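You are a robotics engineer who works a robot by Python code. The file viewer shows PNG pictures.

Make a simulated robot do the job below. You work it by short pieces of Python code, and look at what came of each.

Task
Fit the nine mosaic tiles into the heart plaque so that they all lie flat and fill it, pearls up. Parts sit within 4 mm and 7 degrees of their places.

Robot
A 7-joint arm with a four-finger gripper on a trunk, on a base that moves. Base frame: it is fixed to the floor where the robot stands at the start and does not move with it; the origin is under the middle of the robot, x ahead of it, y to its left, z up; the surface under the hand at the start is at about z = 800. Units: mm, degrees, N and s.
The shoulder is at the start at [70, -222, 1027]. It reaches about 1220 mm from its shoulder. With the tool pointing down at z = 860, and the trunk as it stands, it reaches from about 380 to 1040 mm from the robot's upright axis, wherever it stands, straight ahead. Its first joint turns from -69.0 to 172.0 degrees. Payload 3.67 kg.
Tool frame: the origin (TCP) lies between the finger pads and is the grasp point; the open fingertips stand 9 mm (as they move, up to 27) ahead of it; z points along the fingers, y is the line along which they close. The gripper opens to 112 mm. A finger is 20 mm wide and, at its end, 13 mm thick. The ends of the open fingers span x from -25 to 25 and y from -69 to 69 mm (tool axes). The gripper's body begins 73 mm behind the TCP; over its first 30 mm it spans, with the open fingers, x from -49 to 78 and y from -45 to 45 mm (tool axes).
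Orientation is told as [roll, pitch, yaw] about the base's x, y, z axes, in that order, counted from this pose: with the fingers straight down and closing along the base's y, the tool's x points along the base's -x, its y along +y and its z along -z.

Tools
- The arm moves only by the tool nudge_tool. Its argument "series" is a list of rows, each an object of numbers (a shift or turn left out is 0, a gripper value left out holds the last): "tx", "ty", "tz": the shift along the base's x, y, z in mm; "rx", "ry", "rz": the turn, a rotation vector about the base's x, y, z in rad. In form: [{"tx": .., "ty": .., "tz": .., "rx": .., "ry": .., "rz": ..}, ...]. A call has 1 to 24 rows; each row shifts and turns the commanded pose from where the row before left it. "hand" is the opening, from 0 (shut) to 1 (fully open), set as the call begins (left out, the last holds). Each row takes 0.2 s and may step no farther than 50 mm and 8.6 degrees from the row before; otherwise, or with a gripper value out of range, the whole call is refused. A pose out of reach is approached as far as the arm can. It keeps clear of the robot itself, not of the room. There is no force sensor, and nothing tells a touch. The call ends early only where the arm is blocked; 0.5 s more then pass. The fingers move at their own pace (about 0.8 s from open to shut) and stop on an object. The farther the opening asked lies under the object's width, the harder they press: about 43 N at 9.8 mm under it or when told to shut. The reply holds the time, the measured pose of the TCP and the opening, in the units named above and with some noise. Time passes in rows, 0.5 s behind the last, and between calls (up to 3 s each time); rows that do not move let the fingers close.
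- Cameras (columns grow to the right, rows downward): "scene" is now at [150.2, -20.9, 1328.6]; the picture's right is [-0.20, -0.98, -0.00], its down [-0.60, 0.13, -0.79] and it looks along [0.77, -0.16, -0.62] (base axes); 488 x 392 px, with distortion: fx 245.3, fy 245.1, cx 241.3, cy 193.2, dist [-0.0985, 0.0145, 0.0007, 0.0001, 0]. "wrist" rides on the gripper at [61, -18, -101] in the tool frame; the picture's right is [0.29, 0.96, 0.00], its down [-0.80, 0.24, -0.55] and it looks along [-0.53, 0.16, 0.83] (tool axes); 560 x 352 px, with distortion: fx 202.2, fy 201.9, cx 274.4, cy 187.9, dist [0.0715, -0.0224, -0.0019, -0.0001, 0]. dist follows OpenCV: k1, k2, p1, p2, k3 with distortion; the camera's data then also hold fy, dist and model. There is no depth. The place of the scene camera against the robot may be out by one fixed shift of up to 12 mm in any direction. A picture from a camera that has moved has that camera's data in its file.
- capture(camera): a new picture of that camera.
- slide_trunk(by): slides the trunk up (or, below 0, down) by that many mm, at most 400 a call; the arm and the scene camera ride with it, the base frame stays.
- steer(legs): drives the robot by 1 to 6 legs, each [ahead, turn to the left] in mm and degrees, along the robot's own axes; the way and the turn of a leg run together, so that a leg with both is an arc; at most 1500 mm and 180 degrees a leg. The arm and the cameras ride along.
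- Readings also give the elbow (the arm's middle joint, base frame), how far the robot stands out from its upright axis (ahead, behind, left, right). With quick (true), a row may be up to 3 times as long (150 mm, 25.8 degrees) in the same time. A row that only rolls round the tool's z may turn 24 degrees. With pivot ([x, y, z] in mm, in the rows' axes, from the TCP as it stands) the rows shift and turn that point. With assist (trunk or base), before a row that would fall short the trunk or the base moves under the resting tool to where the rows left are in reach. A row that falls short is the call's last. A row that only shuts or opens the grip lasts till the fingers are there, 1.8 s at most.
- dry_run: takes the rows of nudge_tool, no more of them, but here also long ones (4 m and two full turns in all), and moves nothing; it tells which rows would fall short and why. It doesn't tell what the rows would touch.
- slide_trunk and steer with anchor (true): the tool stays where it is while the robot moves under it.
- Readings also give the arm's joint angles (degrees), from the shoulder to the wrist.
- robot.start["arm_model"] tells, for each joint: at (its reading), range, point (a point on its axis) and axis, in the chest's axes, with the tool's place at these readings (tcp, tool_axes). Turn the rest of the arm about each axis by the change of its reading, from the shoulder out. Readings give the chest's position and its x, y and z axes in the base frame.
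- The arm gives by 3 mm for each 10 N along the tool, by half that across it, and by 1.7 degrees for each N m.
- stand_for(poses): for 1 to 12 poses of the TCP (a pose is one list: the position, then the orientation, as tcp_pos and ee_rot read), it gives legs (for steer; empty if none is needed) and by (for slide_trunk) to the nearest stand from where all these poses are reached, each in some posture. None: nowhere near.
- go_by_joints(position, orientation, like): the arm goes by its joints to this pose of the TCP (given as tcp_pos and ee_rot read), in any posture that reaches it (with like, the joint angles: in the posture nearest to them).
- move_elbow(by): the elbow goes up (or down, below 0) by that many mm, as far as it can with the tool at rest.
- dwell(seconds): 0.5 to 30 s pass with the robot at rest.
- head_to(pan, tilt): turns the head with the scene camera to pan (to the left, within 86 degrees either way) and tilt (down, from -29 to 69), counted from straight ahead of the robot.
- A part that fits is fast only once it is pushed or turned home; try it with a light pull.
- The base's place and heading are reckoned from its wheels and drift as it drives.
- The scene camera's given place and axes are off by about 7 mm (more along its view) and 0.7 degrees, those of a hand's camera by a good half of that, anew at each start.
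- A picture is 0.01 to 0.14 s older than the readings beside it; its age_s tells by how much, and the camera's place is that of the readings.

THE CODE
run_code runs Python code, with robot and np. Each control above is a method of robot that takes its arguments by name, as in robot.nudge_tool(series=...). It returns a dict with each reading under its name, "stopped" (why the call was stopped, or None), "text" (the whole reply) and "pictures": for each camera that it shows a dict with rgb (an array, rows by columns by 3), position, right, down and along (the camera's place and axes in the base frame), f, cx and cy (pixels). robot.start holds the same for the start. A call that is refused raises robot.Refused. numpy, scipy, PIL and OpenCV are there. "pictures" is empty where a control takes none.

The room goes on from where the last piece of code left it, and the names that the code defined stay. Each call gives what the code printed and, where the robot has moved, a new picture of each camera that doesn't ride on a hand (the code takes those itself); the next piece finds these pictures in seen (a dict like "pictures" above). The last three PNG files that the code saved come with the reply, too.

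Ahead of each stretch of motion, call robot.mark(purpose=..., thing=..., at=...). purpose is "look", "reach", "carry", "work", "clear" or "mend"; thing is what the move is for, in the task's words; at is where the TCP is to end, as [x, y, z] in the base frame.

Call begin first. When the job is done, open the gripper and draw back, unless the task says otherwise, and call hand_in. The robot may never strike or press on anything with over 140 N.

Request:
begin()

```text
The code runs in /workdir/runs/start0.
time: 0.0
tcp_pos: [635.1, -38.3, 1068.4]
ee_rot: [0.1, 0.0, -0.1]
opening: 111.8
joint angles: [164.2, -0.4, 20.9, 107.8, -6.2, -57.4, 23.6]
elbow: [245.6, -206.4, 1517.7]
trunk travel left (down, up): [-475.0, 365.0]
robot x, y, heading: [2.2, -2.3, 0.2]
stands out: [700.0, 280.0, 300.0, 300.0]
chest position: [1.0, -1.4, 1026.9]
chest axes: [[1.0, 0.0, -0.0001], [0.0, 1.0, 0.0002], [0.0001, -0.0002, 1.0]]
head pan, tilt: [-11.7, 38.1]
at 0 s; pictures: scene
```

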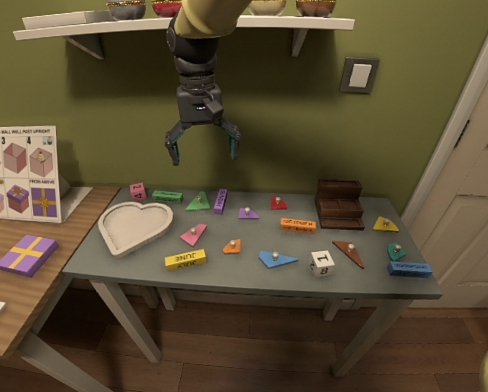

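```python
import numpy as np, cv2
from PIL import Image
print(robot.start.keys())
print(robot.start['text'])
print(robot.start['arm_model'])
s=robot.capture(camera='scene'); w=robot.capture(camera='wrist')
print(s['text']); print(w['text'])
S0=s['pictures']['scene']; W0=w['pictures']['wrist']
print({k:v for k,v in S0.items() if k!='rgb'})
print({k:v for k,v in W0.items() if k!='rgb'})
Image.fromarray(S0['rgb'][160:300,50:450]).resize((1600,560),Image.BICUBIC).save('s.png')
Image.fromarray(W0['rgb']).resize((1680,1056),Image.BICUBIC).save('w.png')
```

```text
dict_keys(['stopped', 'text', 'time', 'tcp_pos', 'ee_rot', 'opening', 'joint angles', 'elbow', 'trunk travel left (down, up)', 'robot x, y, heading', 'stands out', 'chest position', 'chest axes', 'head pan, tilt', 'pictures', 'arm_model'])
time: 0.0
tcp_pos: [635.1, -38.3, 1068.4]
ee_rot: [0.1, 0.0, -0.1]
opening: 111.8
joint angles: [164.2, -0.4, 20.9, 107.8, -6.2, -57.4, 23.6]
elbow: [245.6, -206.4, 1517.7]
trunk travel left (down, up): [-475.0, 365.0]
robot x, y, heading: [2.2, -2.3, 0.2]
stands out: [700.0, 280.0, 300.0, 300.0]
chest position: [1.0, -1.4, 1026.9]
chest axes: [[1.0, 0.0, -0.0001], [0.0, 1.0, 0.0002], [0.0001, -0.0002, 1.0]]
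head pan, tilt: [-11.7, 38.1]
{'at': [164.21, -0.41, 20.95, 107.79, -6.18, -57.42, 23.63], 'range': [[-66.0, 170.0], [-23.0, 147.0], [-147.0, 147.0], [2.0, 144.0], [-164.0, 164.0], [-115.0, 115.0], [-172.0, 172.0]], 'point': [[69.9, -136.0, 0.1], [69.9, -221.3, 0.1], [112.3, -220.1, 150.3], [244.1, -204.4, 491.1], [382.2, -148.2, 439.1], [634.2, -37.8, 263.4], [634.2, -37.8, 208.4]], 'axis': [[0.0, -1.0, 0.0002], [0.9623, -0.0001, -0.272], [0.272, 0.0073, 0.9623], [-0.3459, 0.9339, 0.0907], [0.772, 0.3381, -0.5383], [0.4013, -0.9159, 0.0001], [0.0002, 0.0, -1.0]], 'slides': [False, False, False, False, False, False, False], 'tcp': [634.2, -37.8, 41.9], 'tool_axes': [[-1.0, -0.0004, -0.0002], [-0.0004, 1.0, 0.0], [0.0002, 0.0, -1.0]]}
taken
taken
{'position': array([ 150.2,  -20.9, 1328.6]), 'right': array([-2.026e-01, -9.793e-01, -2.000e-04]), 'down': array([-0.6042,  0.1251, -0.7869]), 'along': array([ 0.7706, -0.1593, -0.6171]), 'f': 245.3, 'cx': 241.3, 'cy': 193.2, 'fy': 245.1, 'dist': array([-0.0985,  0.0145,  0.0007,  0.0001,  0.    ]), 'model': 'radial', 'age_s': 0.031}
{'position': array([ 571.9,  -55.9, 1170.1]), 'right': array([-0.2885,  0.9575,  0.0012]), 'down': array([0.7976, 0.2396, 0.5536]), 'along': array([ 0.5299,  0.1607, -0.8328]), 'f': 202.2, 'cx': 274.4, 'cy': 187.9, 'fy': 201.9, 'dist': array([ 0.0715, -0.0224, -0.0019, -0.0001,  0.    ]), 'model': 'radial', 'age_s': 0.035}
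at 0 s; pictures: s.png, w.png
```

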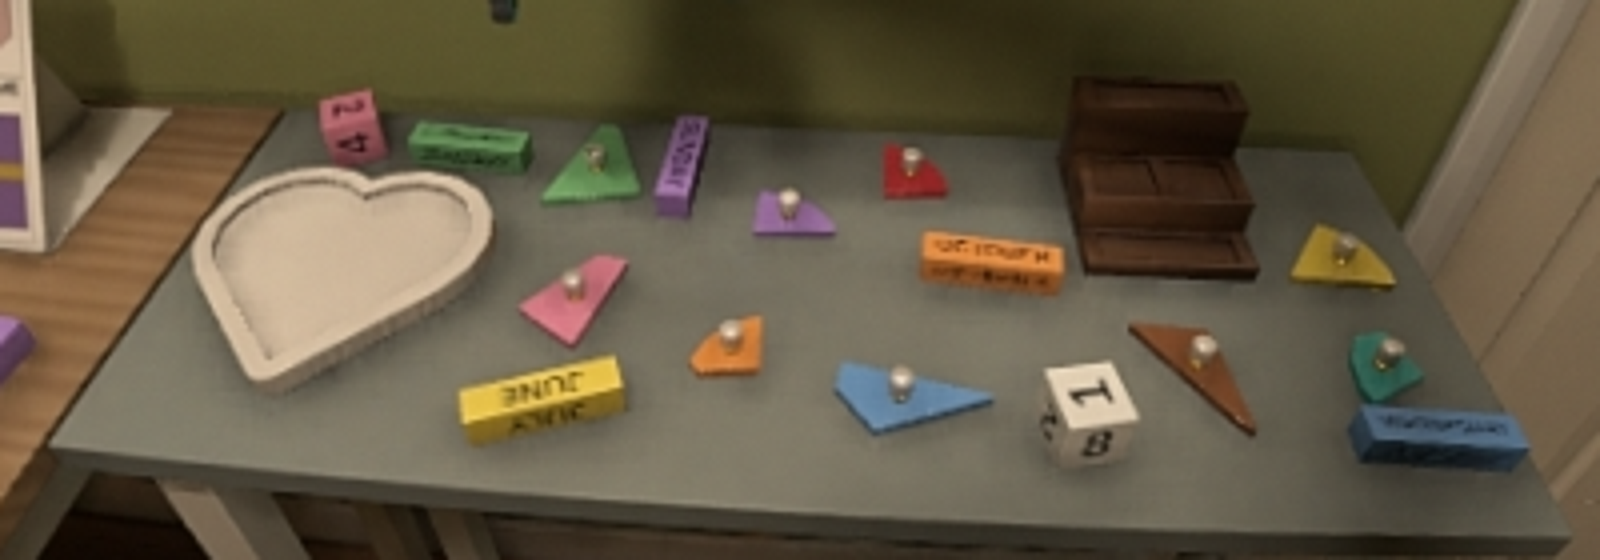

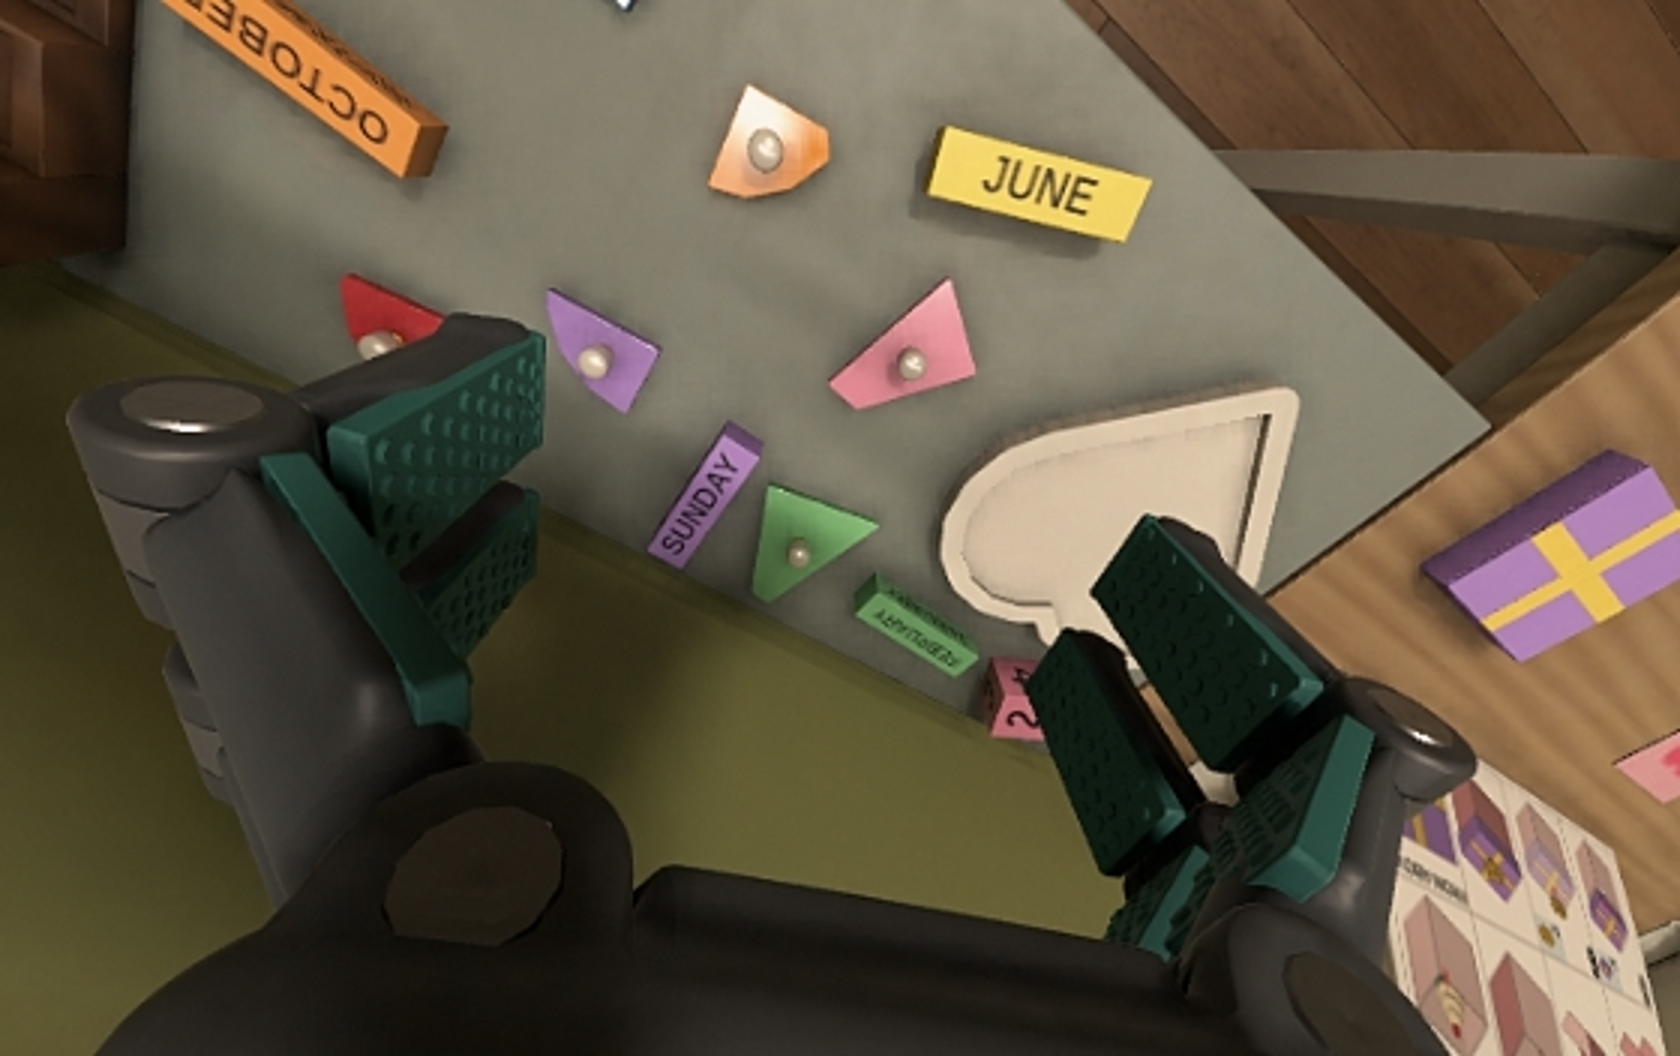

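```python
from scipy.spatial.transform import Rotation as Rot
from scipy.optimize import least_squares
import pickle, time
def Kd(p): return np.array([[p['f'],0,p['cx']],[0,p['fy'],p['cy']],[0,0,1.]]), np.array(p['dist'],float)
def Rc(p):
    R=np.array([p['right'],p['down'],p['along']],float)
    u,s,vt=np.linalg.svd(R); return u@vt
def proj(p,P):
    P=np.asarray(P,float); sh=P.shape[:-1]
    Q=(P.reshape(-1,3)-p['position'])@Rc(p).T
    x=Q[:,0]/Q[:,2]; y=Q[:,1]/Q[:,2]; k1,k2,p1,p2,k3=p['dist']
    r2=x*x+y*y; d=1+k1*r2+k2*r2*r2+k3*r2**3
    xd=x*d+2*p1*x*y+p2*(r2+2*x*x); yd=y*d+p1*(r2+2*y*y)+2*p2*x*y
    uv=np.stack([p['f']*xd+p['cx'],p['fy']*yd+p['cy']],-1)
    uv[(Q[:,2]<=0)|(r2>3.6)]=-1e4
    return uv.reshape(sh+(2,))
def ray(p,uv):
    K,d=Kd(p); uv=np.asarray(uv,float).reshape(-1,1,2)
    n=cv2.undistortPointsIter(uv,K,d,None,None,(cv2.TERM_CRITERIA_COUNT|cv2.TERM_CRITERIA_EPS,50,1e-9)).reshape(-1,2)
    D=np.c_[n,np.ones(len(n))]@Rc(p); return D/np.linalg.norm(D,axis=1)[:,None]
def bp(p,uv,z):
    D=ray(p,uv); t=(z-p['position'][2])/D[:,2]; return p['position']+D*t[:,None]
def rect(p,x0,x1,y0,y1,z,s=2.0):
    # image: up = +x, left = +y ; pixel (c,r): y=y1-c/s, x=x1-r/s
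    r,c=np.mgrid[0:int((x1-x0)*s),0:int((y1-y0)*s)]
    P=np.stack([x1-r/s,y1-c/s,np.full(r.shape,z)],-1)
    uv=proj(p,P).astype(np.float32)
    return cv2.remap(np.asarray(p['rgb'],np.float32),uv[...,0],uv[...,1],cv2.INTER_CUBIC).clip(0,255).astype(np.uint8)
def avg(cam,n=6):
    ps=[robot.capture(camera=cam)['pictures'][cam] for i in range(n)]
    p=dict(ps[0]); p['rgb']=np.mean([q['rgb'].astype(np.float32) for q in ps],0)
    for k in ['position','right','down','along']: p[k]=np.mean([q[k] for q in ps],0)
    p['sd']=np.std([q['position'] for q in ps],0)
    return p
def save(a,n,k=1):
    a=np.clip(a,0,255).astype(np.uint8)
    if k!=1: a=cv2.resize(a,None,fx=k,fy=k,interpolation=cv2.INTER_CUBIC)
    Image.fromarray(a).save(n)
def grid(im,x1,y1,s,step=50):
    im=im.copy(); H,W=im.shape[:2]
    for x in np.arange(np.floor(x1/step)*step,x1-H/s,-step):
        r=int(round((x1-x)*s)); cv2.line(im,(0,r),(12,r),(255,255,0),1); cv2.putText(im,str(int(x)),(14,r+4),0,0.4,(255,255,0),1)
    for y in np.arange(np.floor(y1/step)*step,y1-W/s,-step):
        c=int(round((y1-y)*s)); cv2.line(im,(c,0),(c,12),(255,255,0),1); cv2.putText(im,str(int(y)),(c-12,24),0,0.4,(255,255,0),1)
    return im
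S0=avg('scene',10); W0=avg('wrist',10)
print(S0['sd'],W0['sd'],W0['position'])
save(grid(rect(S0,400,900,-680,380,805,1.7),900,380,1.7),'s.png')
save(grid(rect(W0,400,900,-680,380,805,1.7),900,380,1.7),'w.png')
print(robot.capture(camera='scene').keys())
```

```text
[2.84217094e-14 3.55271368e-15 2.27373675e-13] [1.13686838e-13 7.10542736e-15 2.27373675e-13] [ 571.9  -55.9 1170.1]
dict_keys(['stopped', 'text', 'taken', 'pictures'])
at 0 s; pictures: s.png, w.png
```

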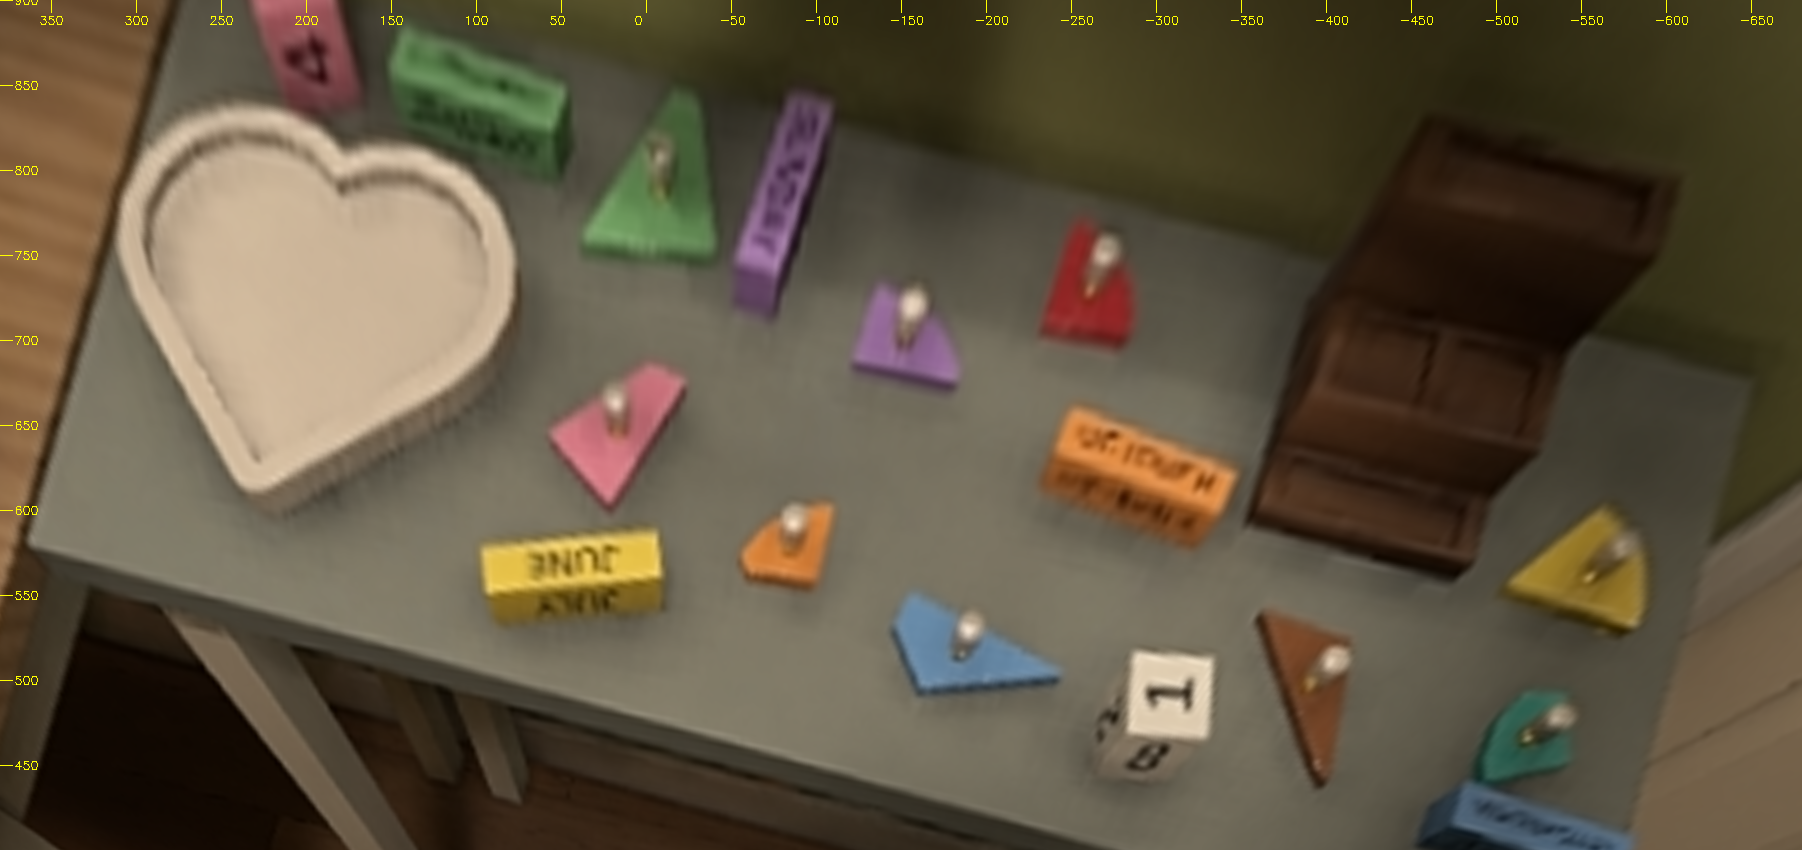

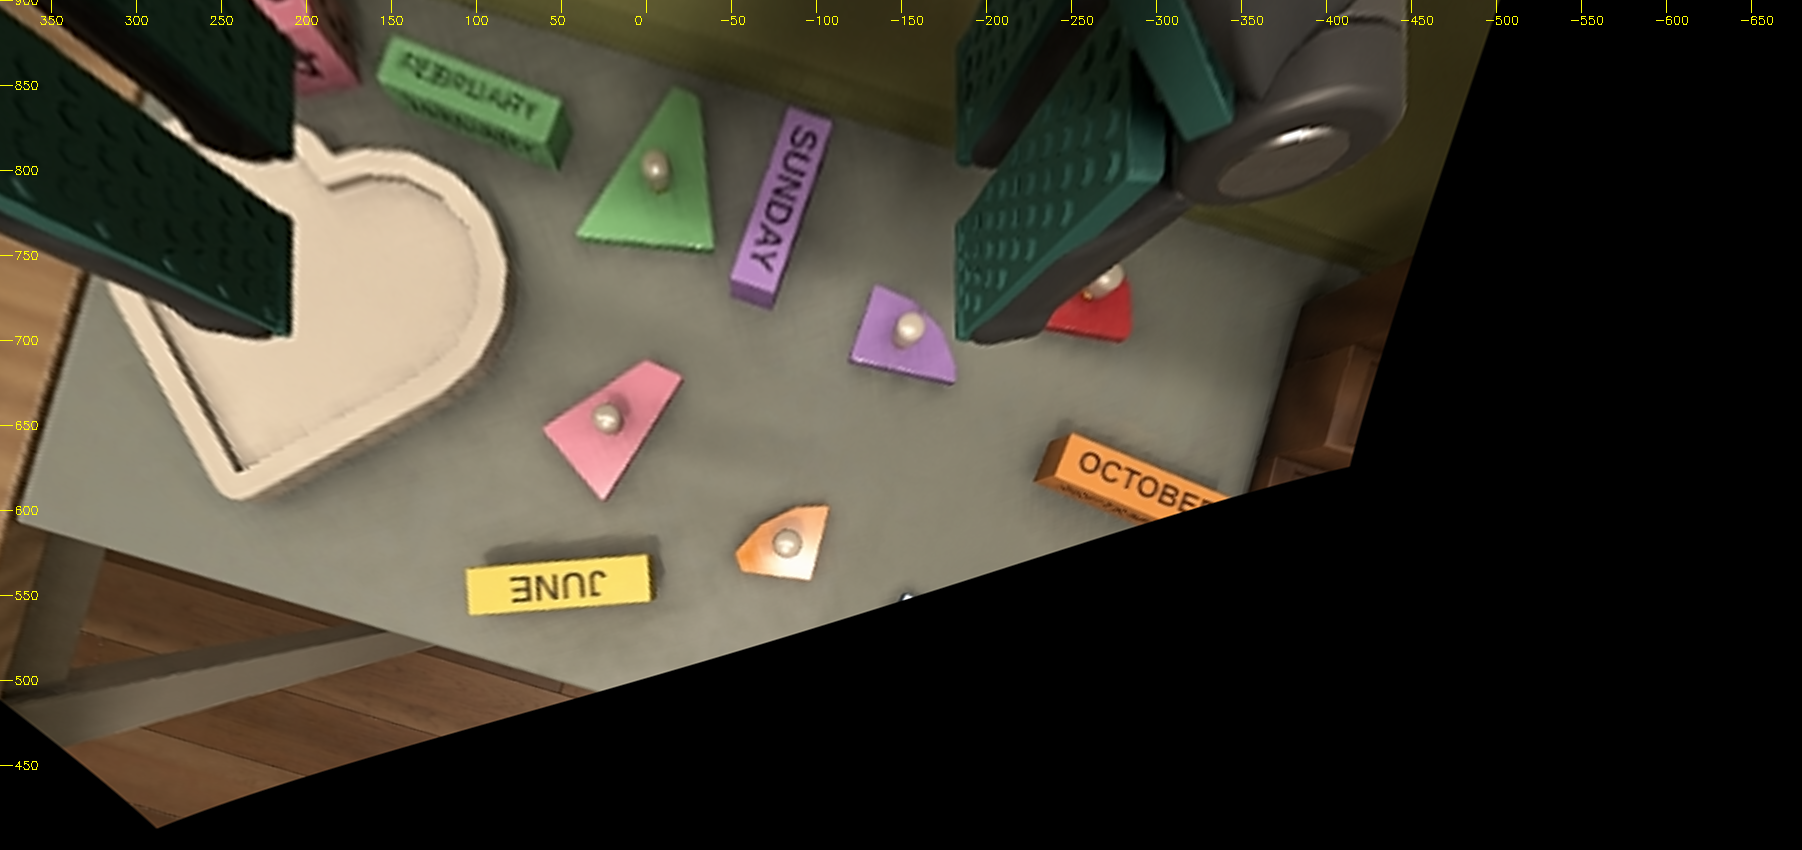

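```python
C0=dict(green=(790,-5),pink=(645,15),purple=(700,-150),red=(728,-260),orange=(578,-84),blue=(517,-185),brown=(497,-390),yellow=(560,-553),teal=(467,-517))
def tilepanel(p,C,z=805,s=5,h=60):
    ims=[]
    for k,(x,y) in C.items():
        im=rect(p,x-h,x+h,y-h,y+h,z,s); im=grid(im,x+h,y+h,s,20); cv2.putText(im,k,(250,590),0,0.7,(255,255,255),2); ims.append(im)
    while len(ims)%3: ims.append(ims[0]*0)
    return np.vstack([np.hstack(ims[i:i+3]) for i in range(0,len(ims),3)])
S0=avg('scene',25)
save(tilepanel(S0,C0),'s.png')
save(tilepanel(W0,{k:C0[k] for k in ['green','pink','purple','red','orange']}),'w.png')
save(np.hstack([grid(rect(p,590,860,60,330,818,3.5),860,330,3.5,20) for p in (S0,W0)]),'h.png')
```

```text
at 0 s; pictures: s.png, w.png, h.png
```

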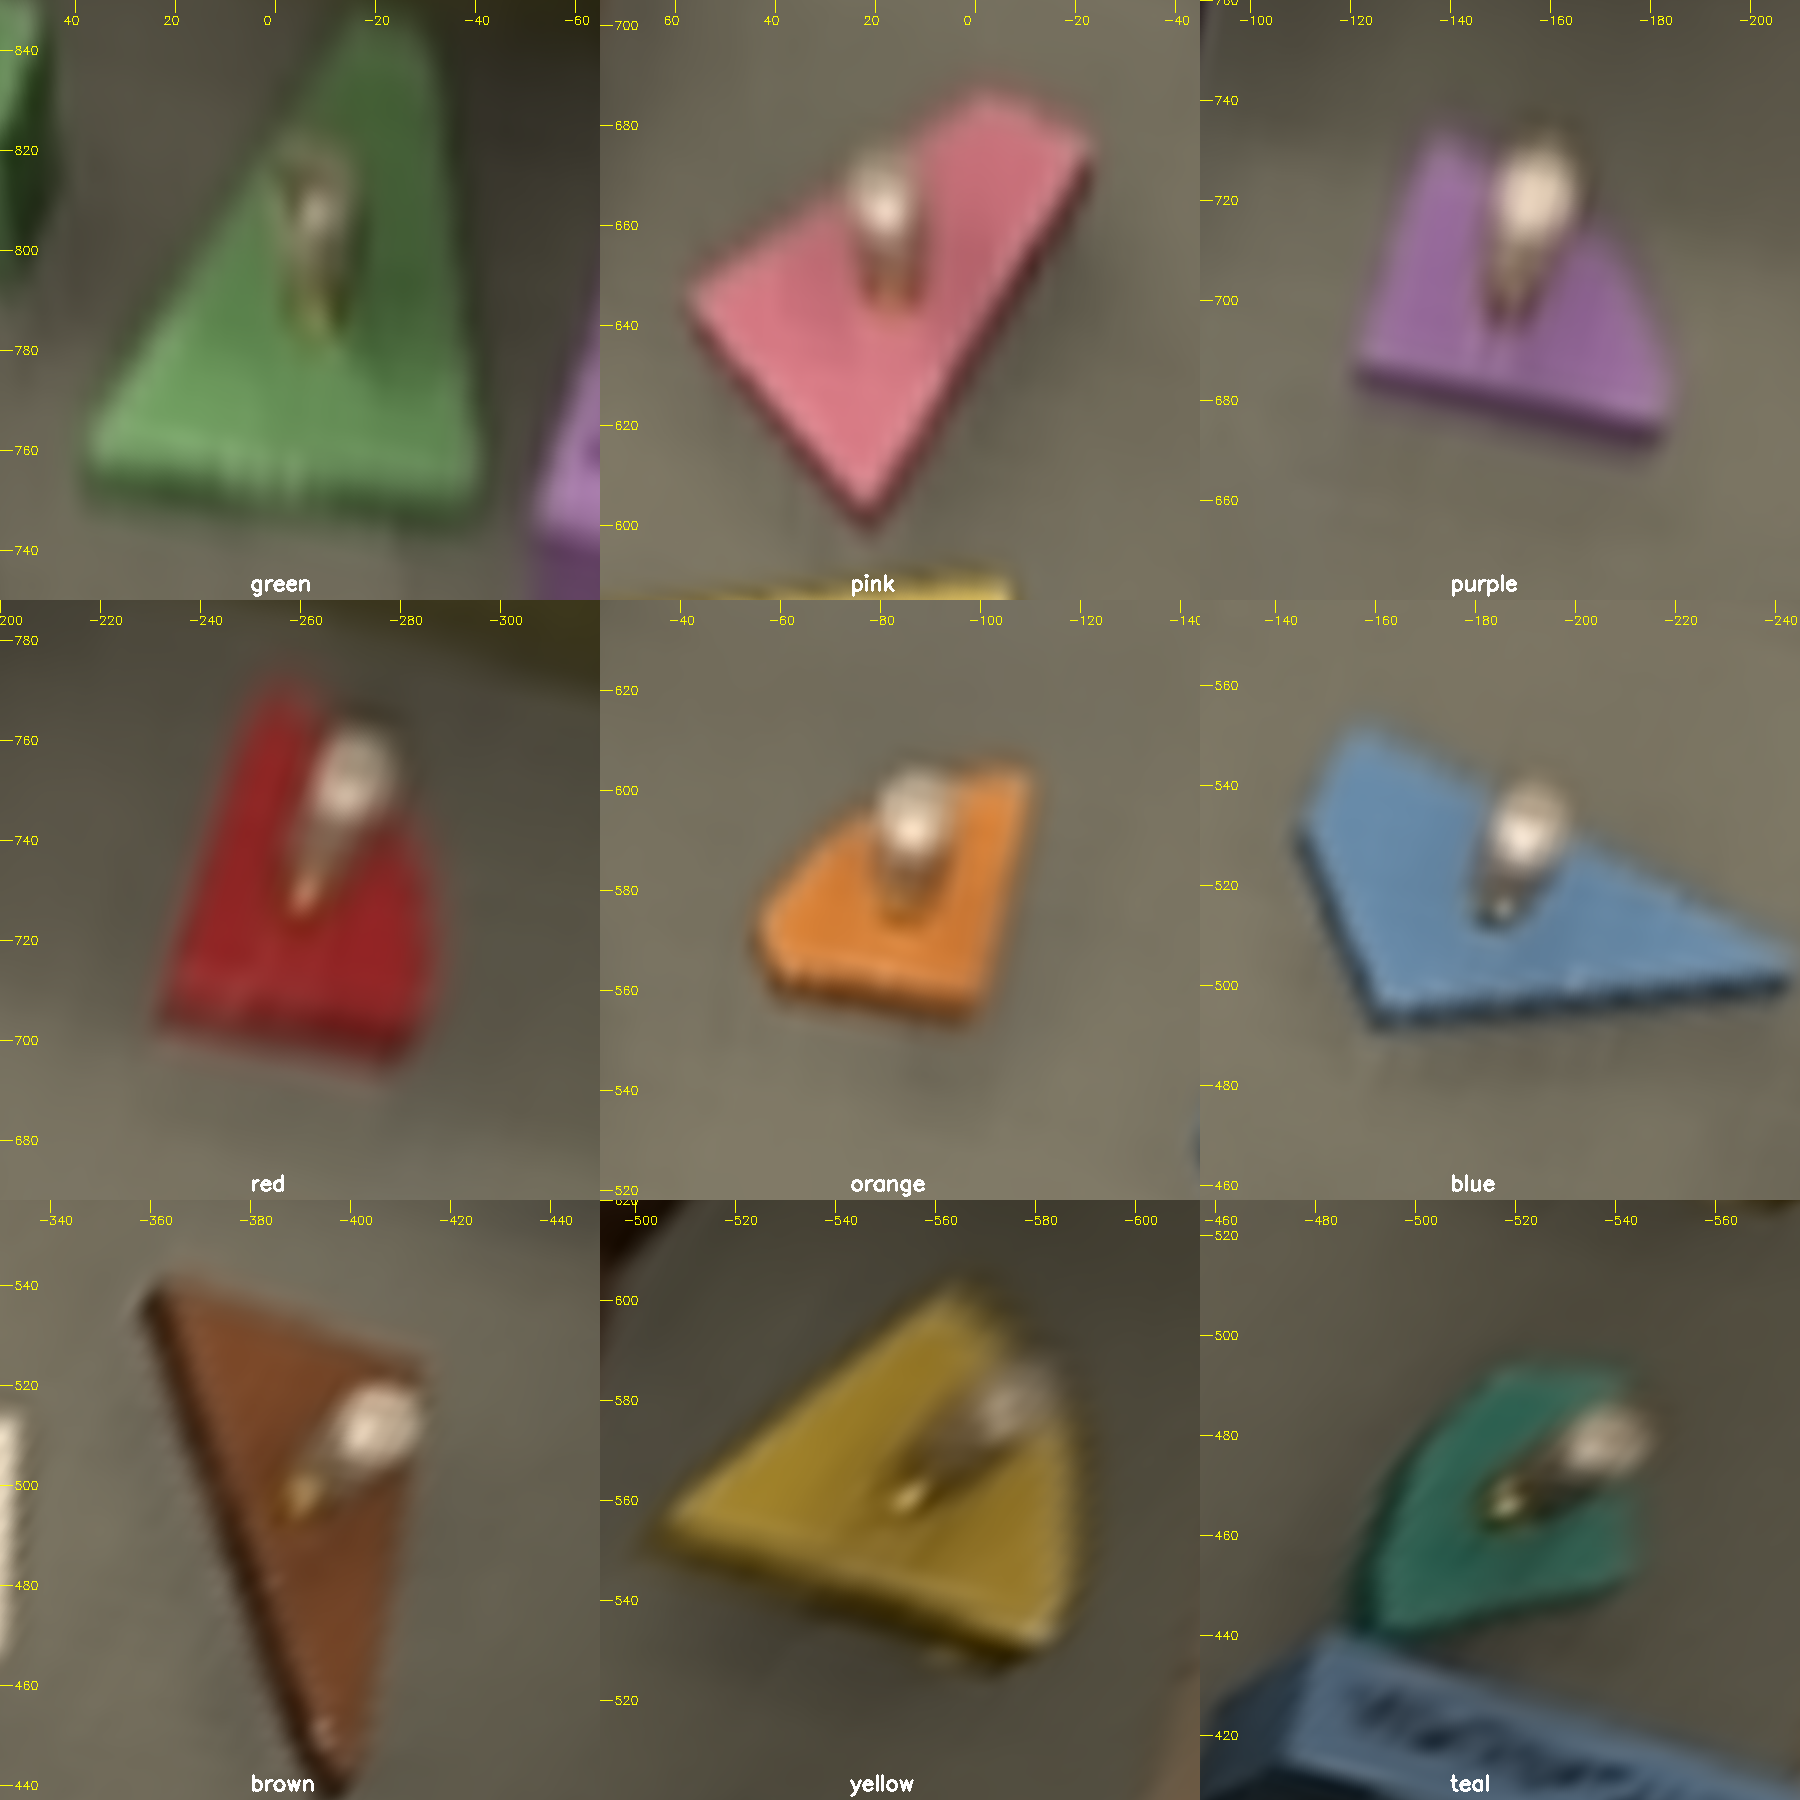

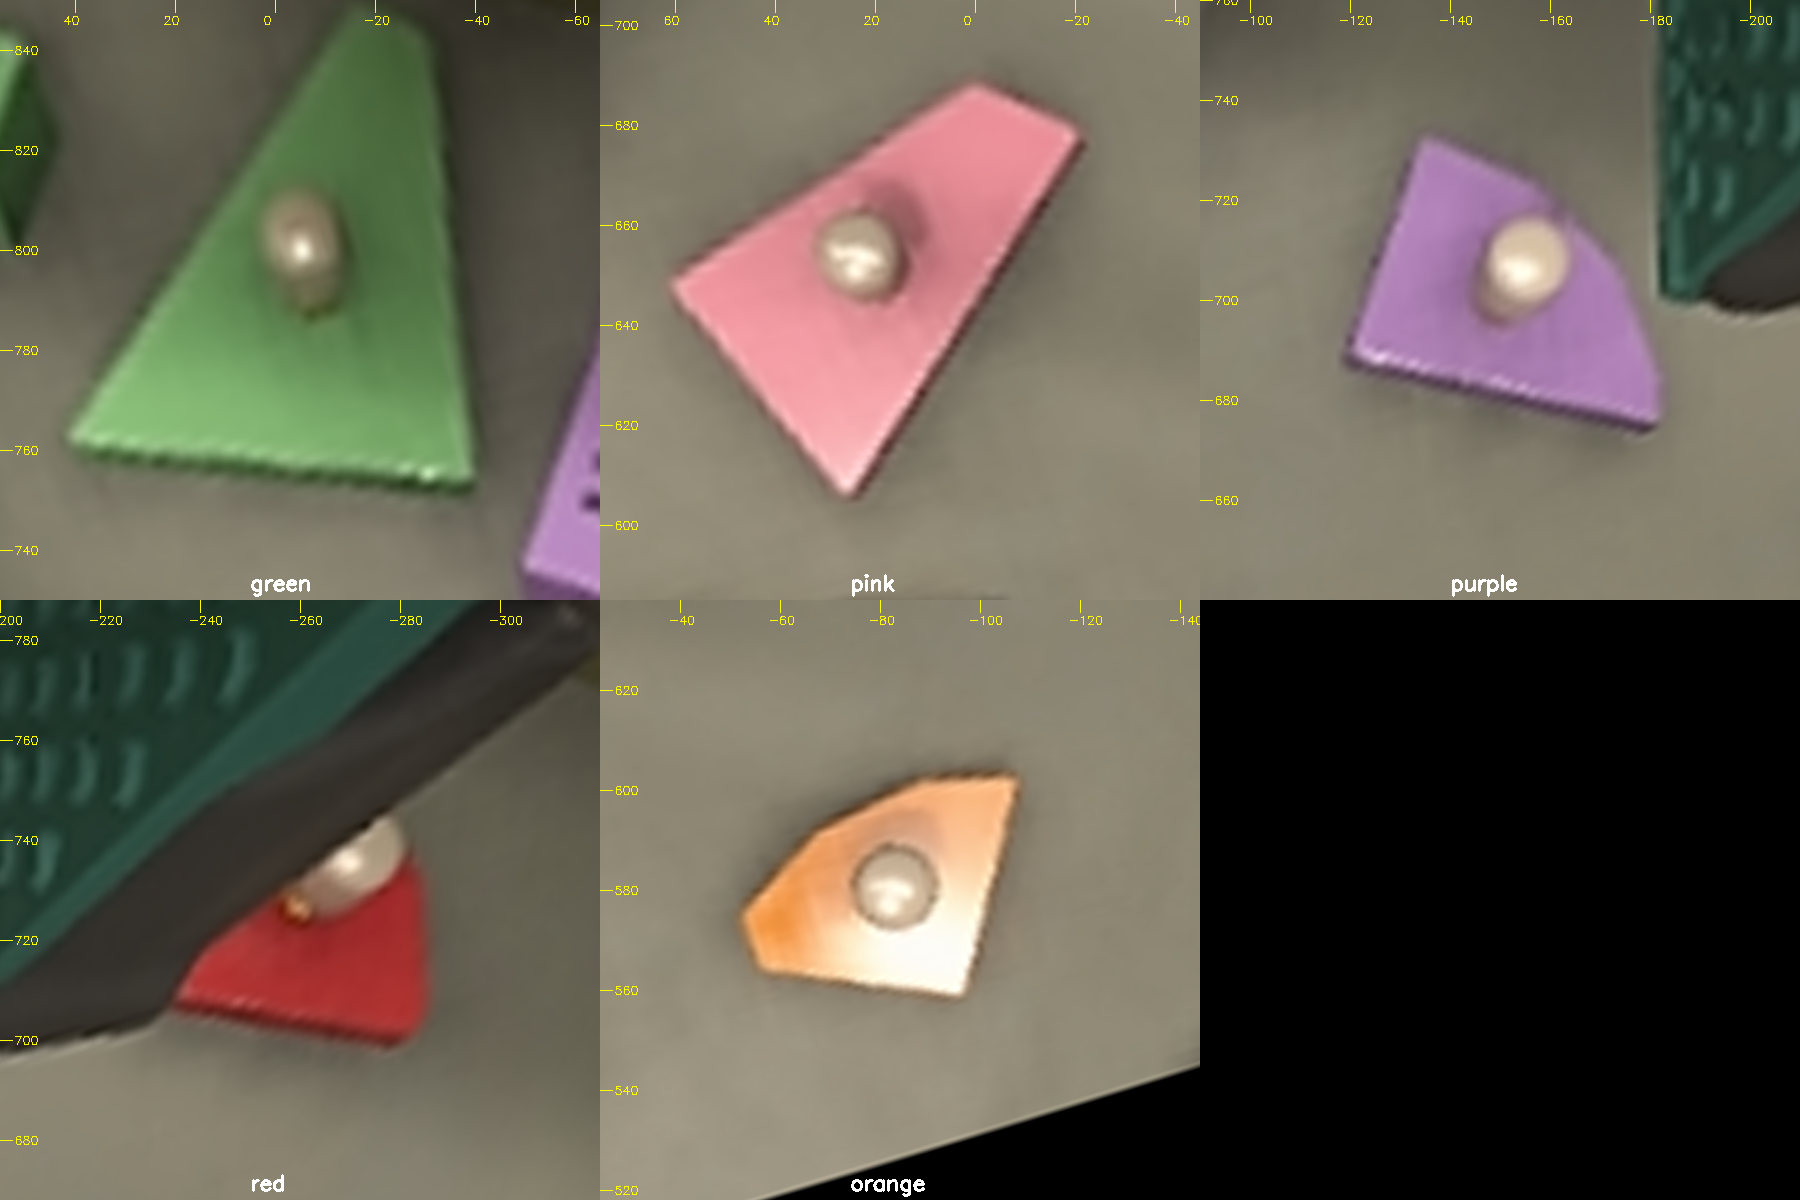

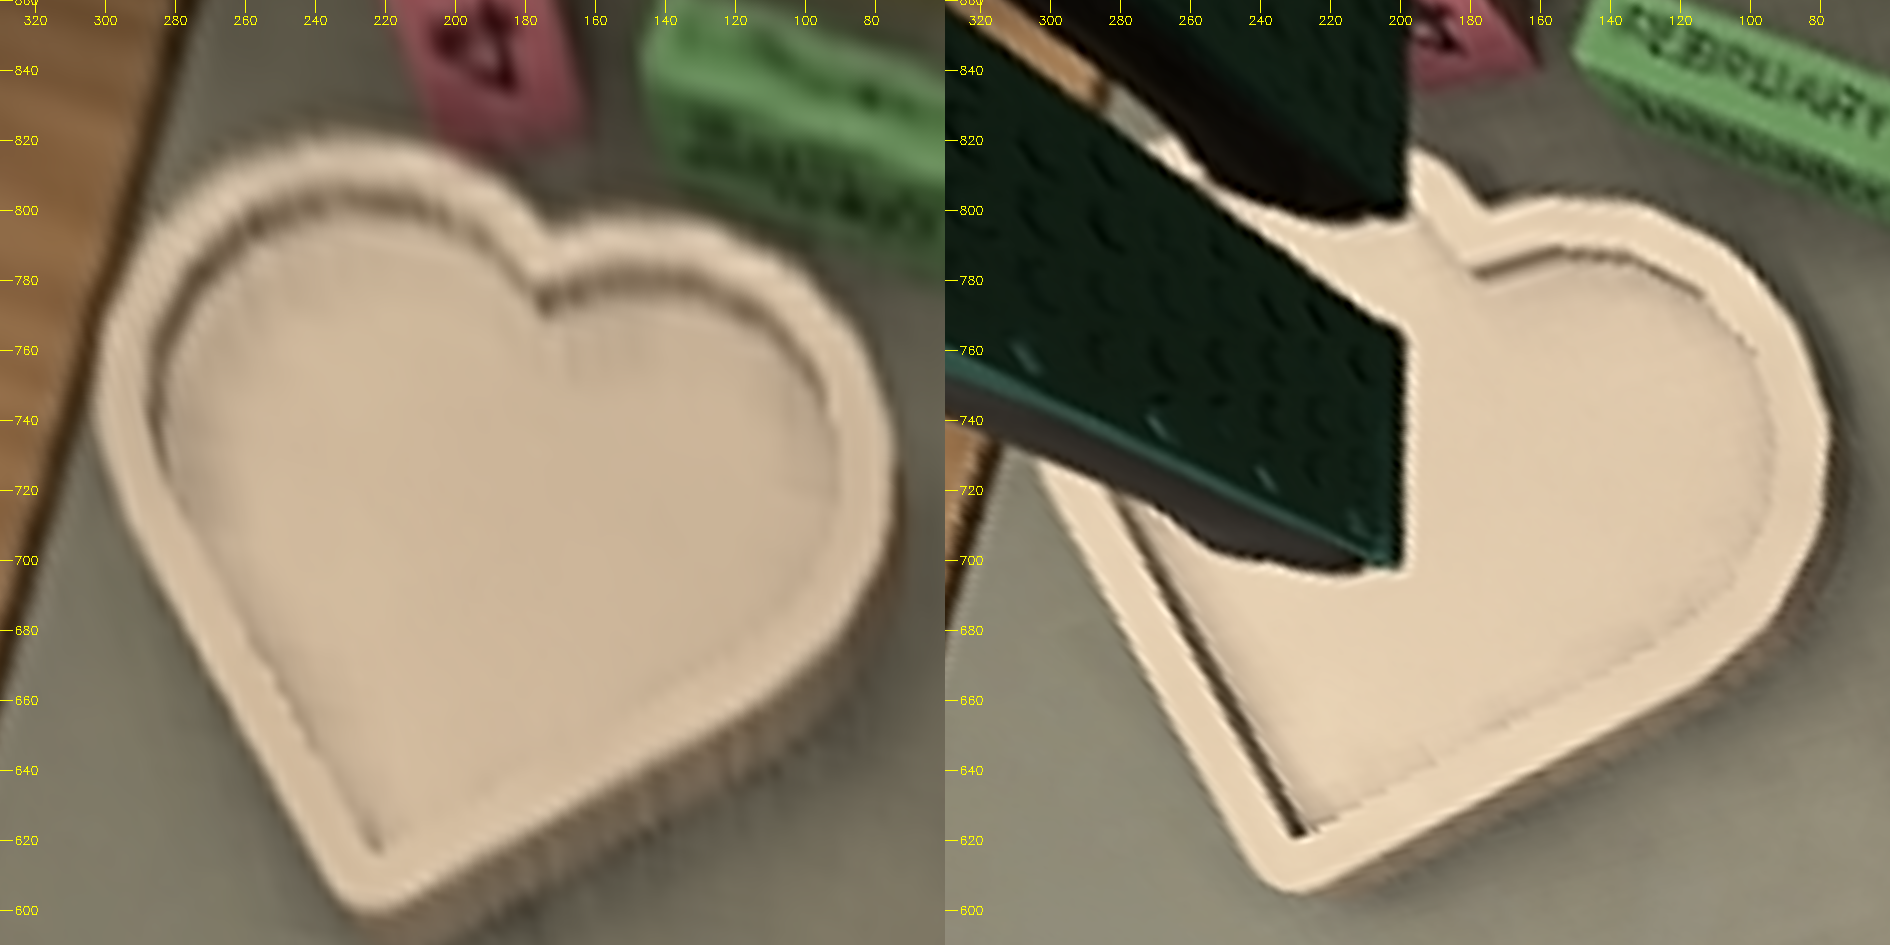

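```python
names=list(C0)
def fromPanel(name,pts,idx):
    x,y=C0[name]; pts=np.array(pts,float)-[600*(idx%3),600*(idx//3)]
    return np.c_[x+60-pts[:,1]/5,y+60-pts[:,0]/5]
T0={}
T0['green']=fromPanel('green',[(66,437),(473,480),(427,32),(355,-3)],0)
T0['pink']=fromPanel('pink',[(669,287),(848,497),(1082,133),(975,82)],1)
T0['purple']=fromPanel('purple',[(1349,352),(1658,420),(1662,380),(1615,270),(1532,182),(1425,133)],2)
T0['orange']=fromPanel('orange',[(762,968),(965,996),(1019,774),(920,780),(815,833),(742,915)],4)
T0['red']=fromPanel('red',[(158,1012),(415,1045),(438,990),(435,875),(388,770),(305,685),(262,665)],3)
T0['blue']=fromPanel('blue',[(1300,825),(1380,1010),(1815,965),(1355,718)],5)
T0['brown']=fromPanel('brown',[(155,1268),(428,1358),(355,1805)],6)
T0['yellow']=fromPanel('yellow',[(655,1522),(1050,1650),(1078,1560),(1070,1445),(1015,1340),(965,1285)],7)
T0['teal']=fromPanel('teal',[(1378,1635),(1638,1575),(1628,1368),(1515,1362),(1435,1430),(1385,1535)],8)
def area(P): return 0.5*np.sum(P[:,0]*np.roll(P[:,1],-1)-P[:,1]*np.roll(P[:,0],-1))
def cen(P):
    Q=np.roll(P,-1,0); c=P[:,0]*Q[:,1]-P[:,1]*Q[:,0]
    return ((P+Q)*c[:,None]).sum(0)/(3*c.sum())
def desc(P):
    E=np.roll(P,-1,0)-P; L=np.linalg.norm(E,axis=1); a=np.degrees(np.arctan2(E[:,1],E[:,0]))
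    ang=180-((a-np.roll(a,1)+180)%360-180)
    return ' '.join(f'<{ang[i]:.0f}> {L[i]:.1f}' for i in range(len(P)))
for k in T0: print(k,round(area(T0[k])),cen(T0[k]).round(1),desc(T0[k]))
print(sum(area(T0[k]) for k in T0))
try:
    import shapely; print('shapely')
except Exception as e: print(e)
import os; print(os.cpu_count()); os.system('which gcc g++ cc')
try:
    import numba; print('numba')
except Exception as e: print(e)
```

```text
green 4443 [792.8  -7.9] <63> 81.9 <78> 90.1 <122> 16.0 <97> 105.3
pink 3037 [650.7  19.6] <83> 55.2 <73> 86.5 <83> 23.7 <121> 73.7
purple 2062 [ 701.7 -150.6] <83> 63.3 <83> 8.0 <151> 23.9 <160> 24.2 <158> 23.5 <85> 46.4
orange 1622 [580.2 -82.2] <119> 41.0 <96> 45.7 <73> 19.8 <157> 23.5 <158> 22.0 <118> 11.3
red 2786 [ 730.7 -261.8] <81> 51.8 <105> 11.9 <156> 23.0 <157> 23.0 <160> 23.8 <159> 9.5 <82> 72.4
blue 2938 [ 518.7 -184. ] <129> 40.3 <107> 87.5 <34> 104.4 <89> 24.1
brown -2572 [ 501.6 -392.5] <309> 57.5 <261> 90.6 <330> 114.6
yellow 3284 [ 563.7 -556.4] <55> 83.0 <89> 18.9 <159> 23.1 <156> 23.7 <165> 14.9 <95> 78.0
teal 2058 [ 467.3 -520.3] <73> 53.4 <100> 41.4 <96> 22.6 <137> 21.0 <156> 23.3 <159> 20.0
19657.780000000024
No module named 'shapely'
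2
No module named 'numba'
at 0 s; pictures: none, as the robot has not moved
```

```python
T0['brown']=T0['brown'][::-1].copy()
def R2(a): a=np.radians(a); return np.array([[np.cos(a),-np.sin(a)],[np.sin(a),np.cos(a)]])
def heart(a,n=8):
    # frame: tip at the origin, square [0,a]^2, CCW
    r=a/2; P=[(0,0)]
    for i in range(n+1): t=-np.pi/2+np.pi*i/n; P.append((a+r*np.cos(t),r+r*np.sin(t)))
    for i in range(1,n+1): t=np.pi*i/n; P.append((r+r*np.cos(t),a+r*np.sin(t)))
    return np.array(P,float)
def offs(P,d):
    E=np.roll(P,-1,0)-P; E/=np.linalg.norm(E,axis=1)[:,None]; N=np.c_[E[:,1],-E[:,0]]
    N0=np.roll(N,1,0); return P+d*(N+N0)/(1+(N*N0).sum(1))[:,None]
H=heart(120)
def ras(P,sz=200,o=10):
    m=np.zeros((sz,sz),np.uint8); cv2.fillPoly(m,[np.round((P+o)*16).astype(np.int32)],1,shift=4); return m
HM=ras(H)
def rigid(A,B):
    a,b=A.mean(0),B.mean(0); M=(A-a).T@(B-b); th=np.degrees(np.arctan2(M[0,1]-M[1,0],M[0,0]+M[1,1])); return th,b-R2(th)@a
arcv=dict(purple=[2,3,4],orange=[3,4],red=[2,3,4,5],yellow=[2,3,4],teal=[4,5])
cands={}
from scipy.optimize import minimize
for k,v in arcv.items():
    L=[]
    for j in range(0,len(H)-len(v)+1):
        th,t=rigid(T0[k][v],H[j:j+len(v)])
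        P=T0[k]@R2(th).T+t
        if np.abs(P[v]-H[j:j+len(v)]).max()>3: continue
        m=ras(offs(P,-1.5))
        out=(m&(1-HM)).sum()
        if out<40: L.append((j,P,m,out))
    cands[k]=L; print(k,[(l[0],int(l[3])) for l in L])
ks=list(arcv); sols=[]
def rec(i,occ,ch,cost):
    if i==len(ks): sols.append((cost,ch,occ)); return
    for c in cands[ks[i]]:
        ov=int((occ&c[2]).sum())
        if ov<150: rec(i+1,occ|c[2],ch+[c],cost+ov+int(c[3]))
rec(0,np.zeros_like(HM),[],0)
sols.sort(key=lambda s:s[0]); print(len(sols))
cols=dict(green=(90,170,80),pink=(240,130,150),purple=(160,100,190),red=(200,30,30),orange=(240,140,40),blue=(90,150,220),brown=(130,75,35),yellow=(220,190,30),teal=(30,140,120))
def drawsol(D,s=1.5):
    im=np.full((int(200*s),int(200*s),3),40,np.uint8)
    f=lambda P:np.round(np.c_[(P[:,0]+10)*s,(190-P[:,1])*s]*16).astype(np.int32)
    cv2.fillPoly(im,[f(H)],(230,220,200),cv2.LINE_AA,4)
    for k,P in D.items(): cv2.fillPoly(im,[f(P)],cols[k],cv2.LINE_AA,4)
    for k,P in D.items(): cv2.polylines(im,[f(P)],True,(0,0,0),1,cv2.LINE_AA,4)
    return im
ims=[drawsol({k:c[1] for k,c in zip(ks,s[1])}) for s in sols[:30]]
while len(ims)%6: ims.append(ims[0]*0)
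save(np.vstack([np.hstack(ims[i:i+6]) for i in range(0,len(ims),6)]),'s.png')
print([(s[0],[c[0] for c in s[1]]) for s in sols[:30]])
```

```text
purple [(1, 0), (2, 0), (3, 0), (4, 1), (5, 2), (6, 0), (7, 0), (9, 2), (10, 0), (11, 0), (12, 1), (13, 2), (14, 0), (15, 0)]
orange [(1, 0), (2, 0), (3, 0), (4, 0), (5, 0), (6, 0), (7, 0), (8, 0), (9, 0), (10, 0), (11, 0), (12, 0), (13, 0), (14, 0), (15, 0), (16, 0)]
red [(1, 0), (2, 0), (3, 0), (4, 0), (5, 0), (6, 0), (9, 0), (10, 0), (11, 0), (12, 0), (13, 0), (14, 0)]
yellow [(1, 0), (2, 0), (3, 2), (4, 2), (5, 0), (6, 0), (7, 0), (9, 0), (10, 0), (11, 2), (12, 1), (13, 0), (14, 0), (15, 0)]
teal [(1, 0), (2, 0), (3, 0), (4, 0), (5, 0), (6, 0), (7, 0), (8, 0), (9, 0), (10, 0), (11, 0), (12, 0), (13, 0), (14, 0), (15, 0), (16, 0)]
379
[(0, [6, 12, 1, 15, 9]), (0, [6, 12, 2, 15, 9]), (0, [14, 4, 10, 7, 1]), (0, [15, 4, 10, 7, 1]), (0, [15, 4, 11, 7, 1]), (1, [4, 8, 10, 1, 16]), (1, [6, 16, 1, 12, 9]), (1, [6, 16, 2, 12, 9]), (1, [12, 16, 1, 9, 7]), (1, [12, 16, 4, 9, 1]), (1, [12, 16, 5, 9, 1]), (1, [15, 1, 4, 12, 9]), (1, [15, 1, 5, 12, 9]), (1, [15, 2, 5, 12, 9]), (1, [15, 6, 1, 12, 9]), (1, [15, 9, 1, 12, 7]), (1, [15, 9, 4, 12, 1]), (1, [15, 9, 5, 12, 1]), (2, [5, 12, 1, 15, 9]), (2, [7, 1, 10, 4, 16]), (2, [7, 4, 10, 15, 1]), (2, [7, 10, 13, 4, 1]), (2, [7, 10, 14, 4, 1]), (2, [7, 11, 14, 4, 1]), (2, [7, 15, 10, 4, 1]), (2, [7, 16, 10, 4, 1]), (2, [7, 16, 11, 4, 1]), (2, [12, 16, 1, 9, 6]), (2, [14, 8, 10, 4, 1]), (2, [15, 8, 10, 4, 1])]
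at 0 s; pictures: s.png
```

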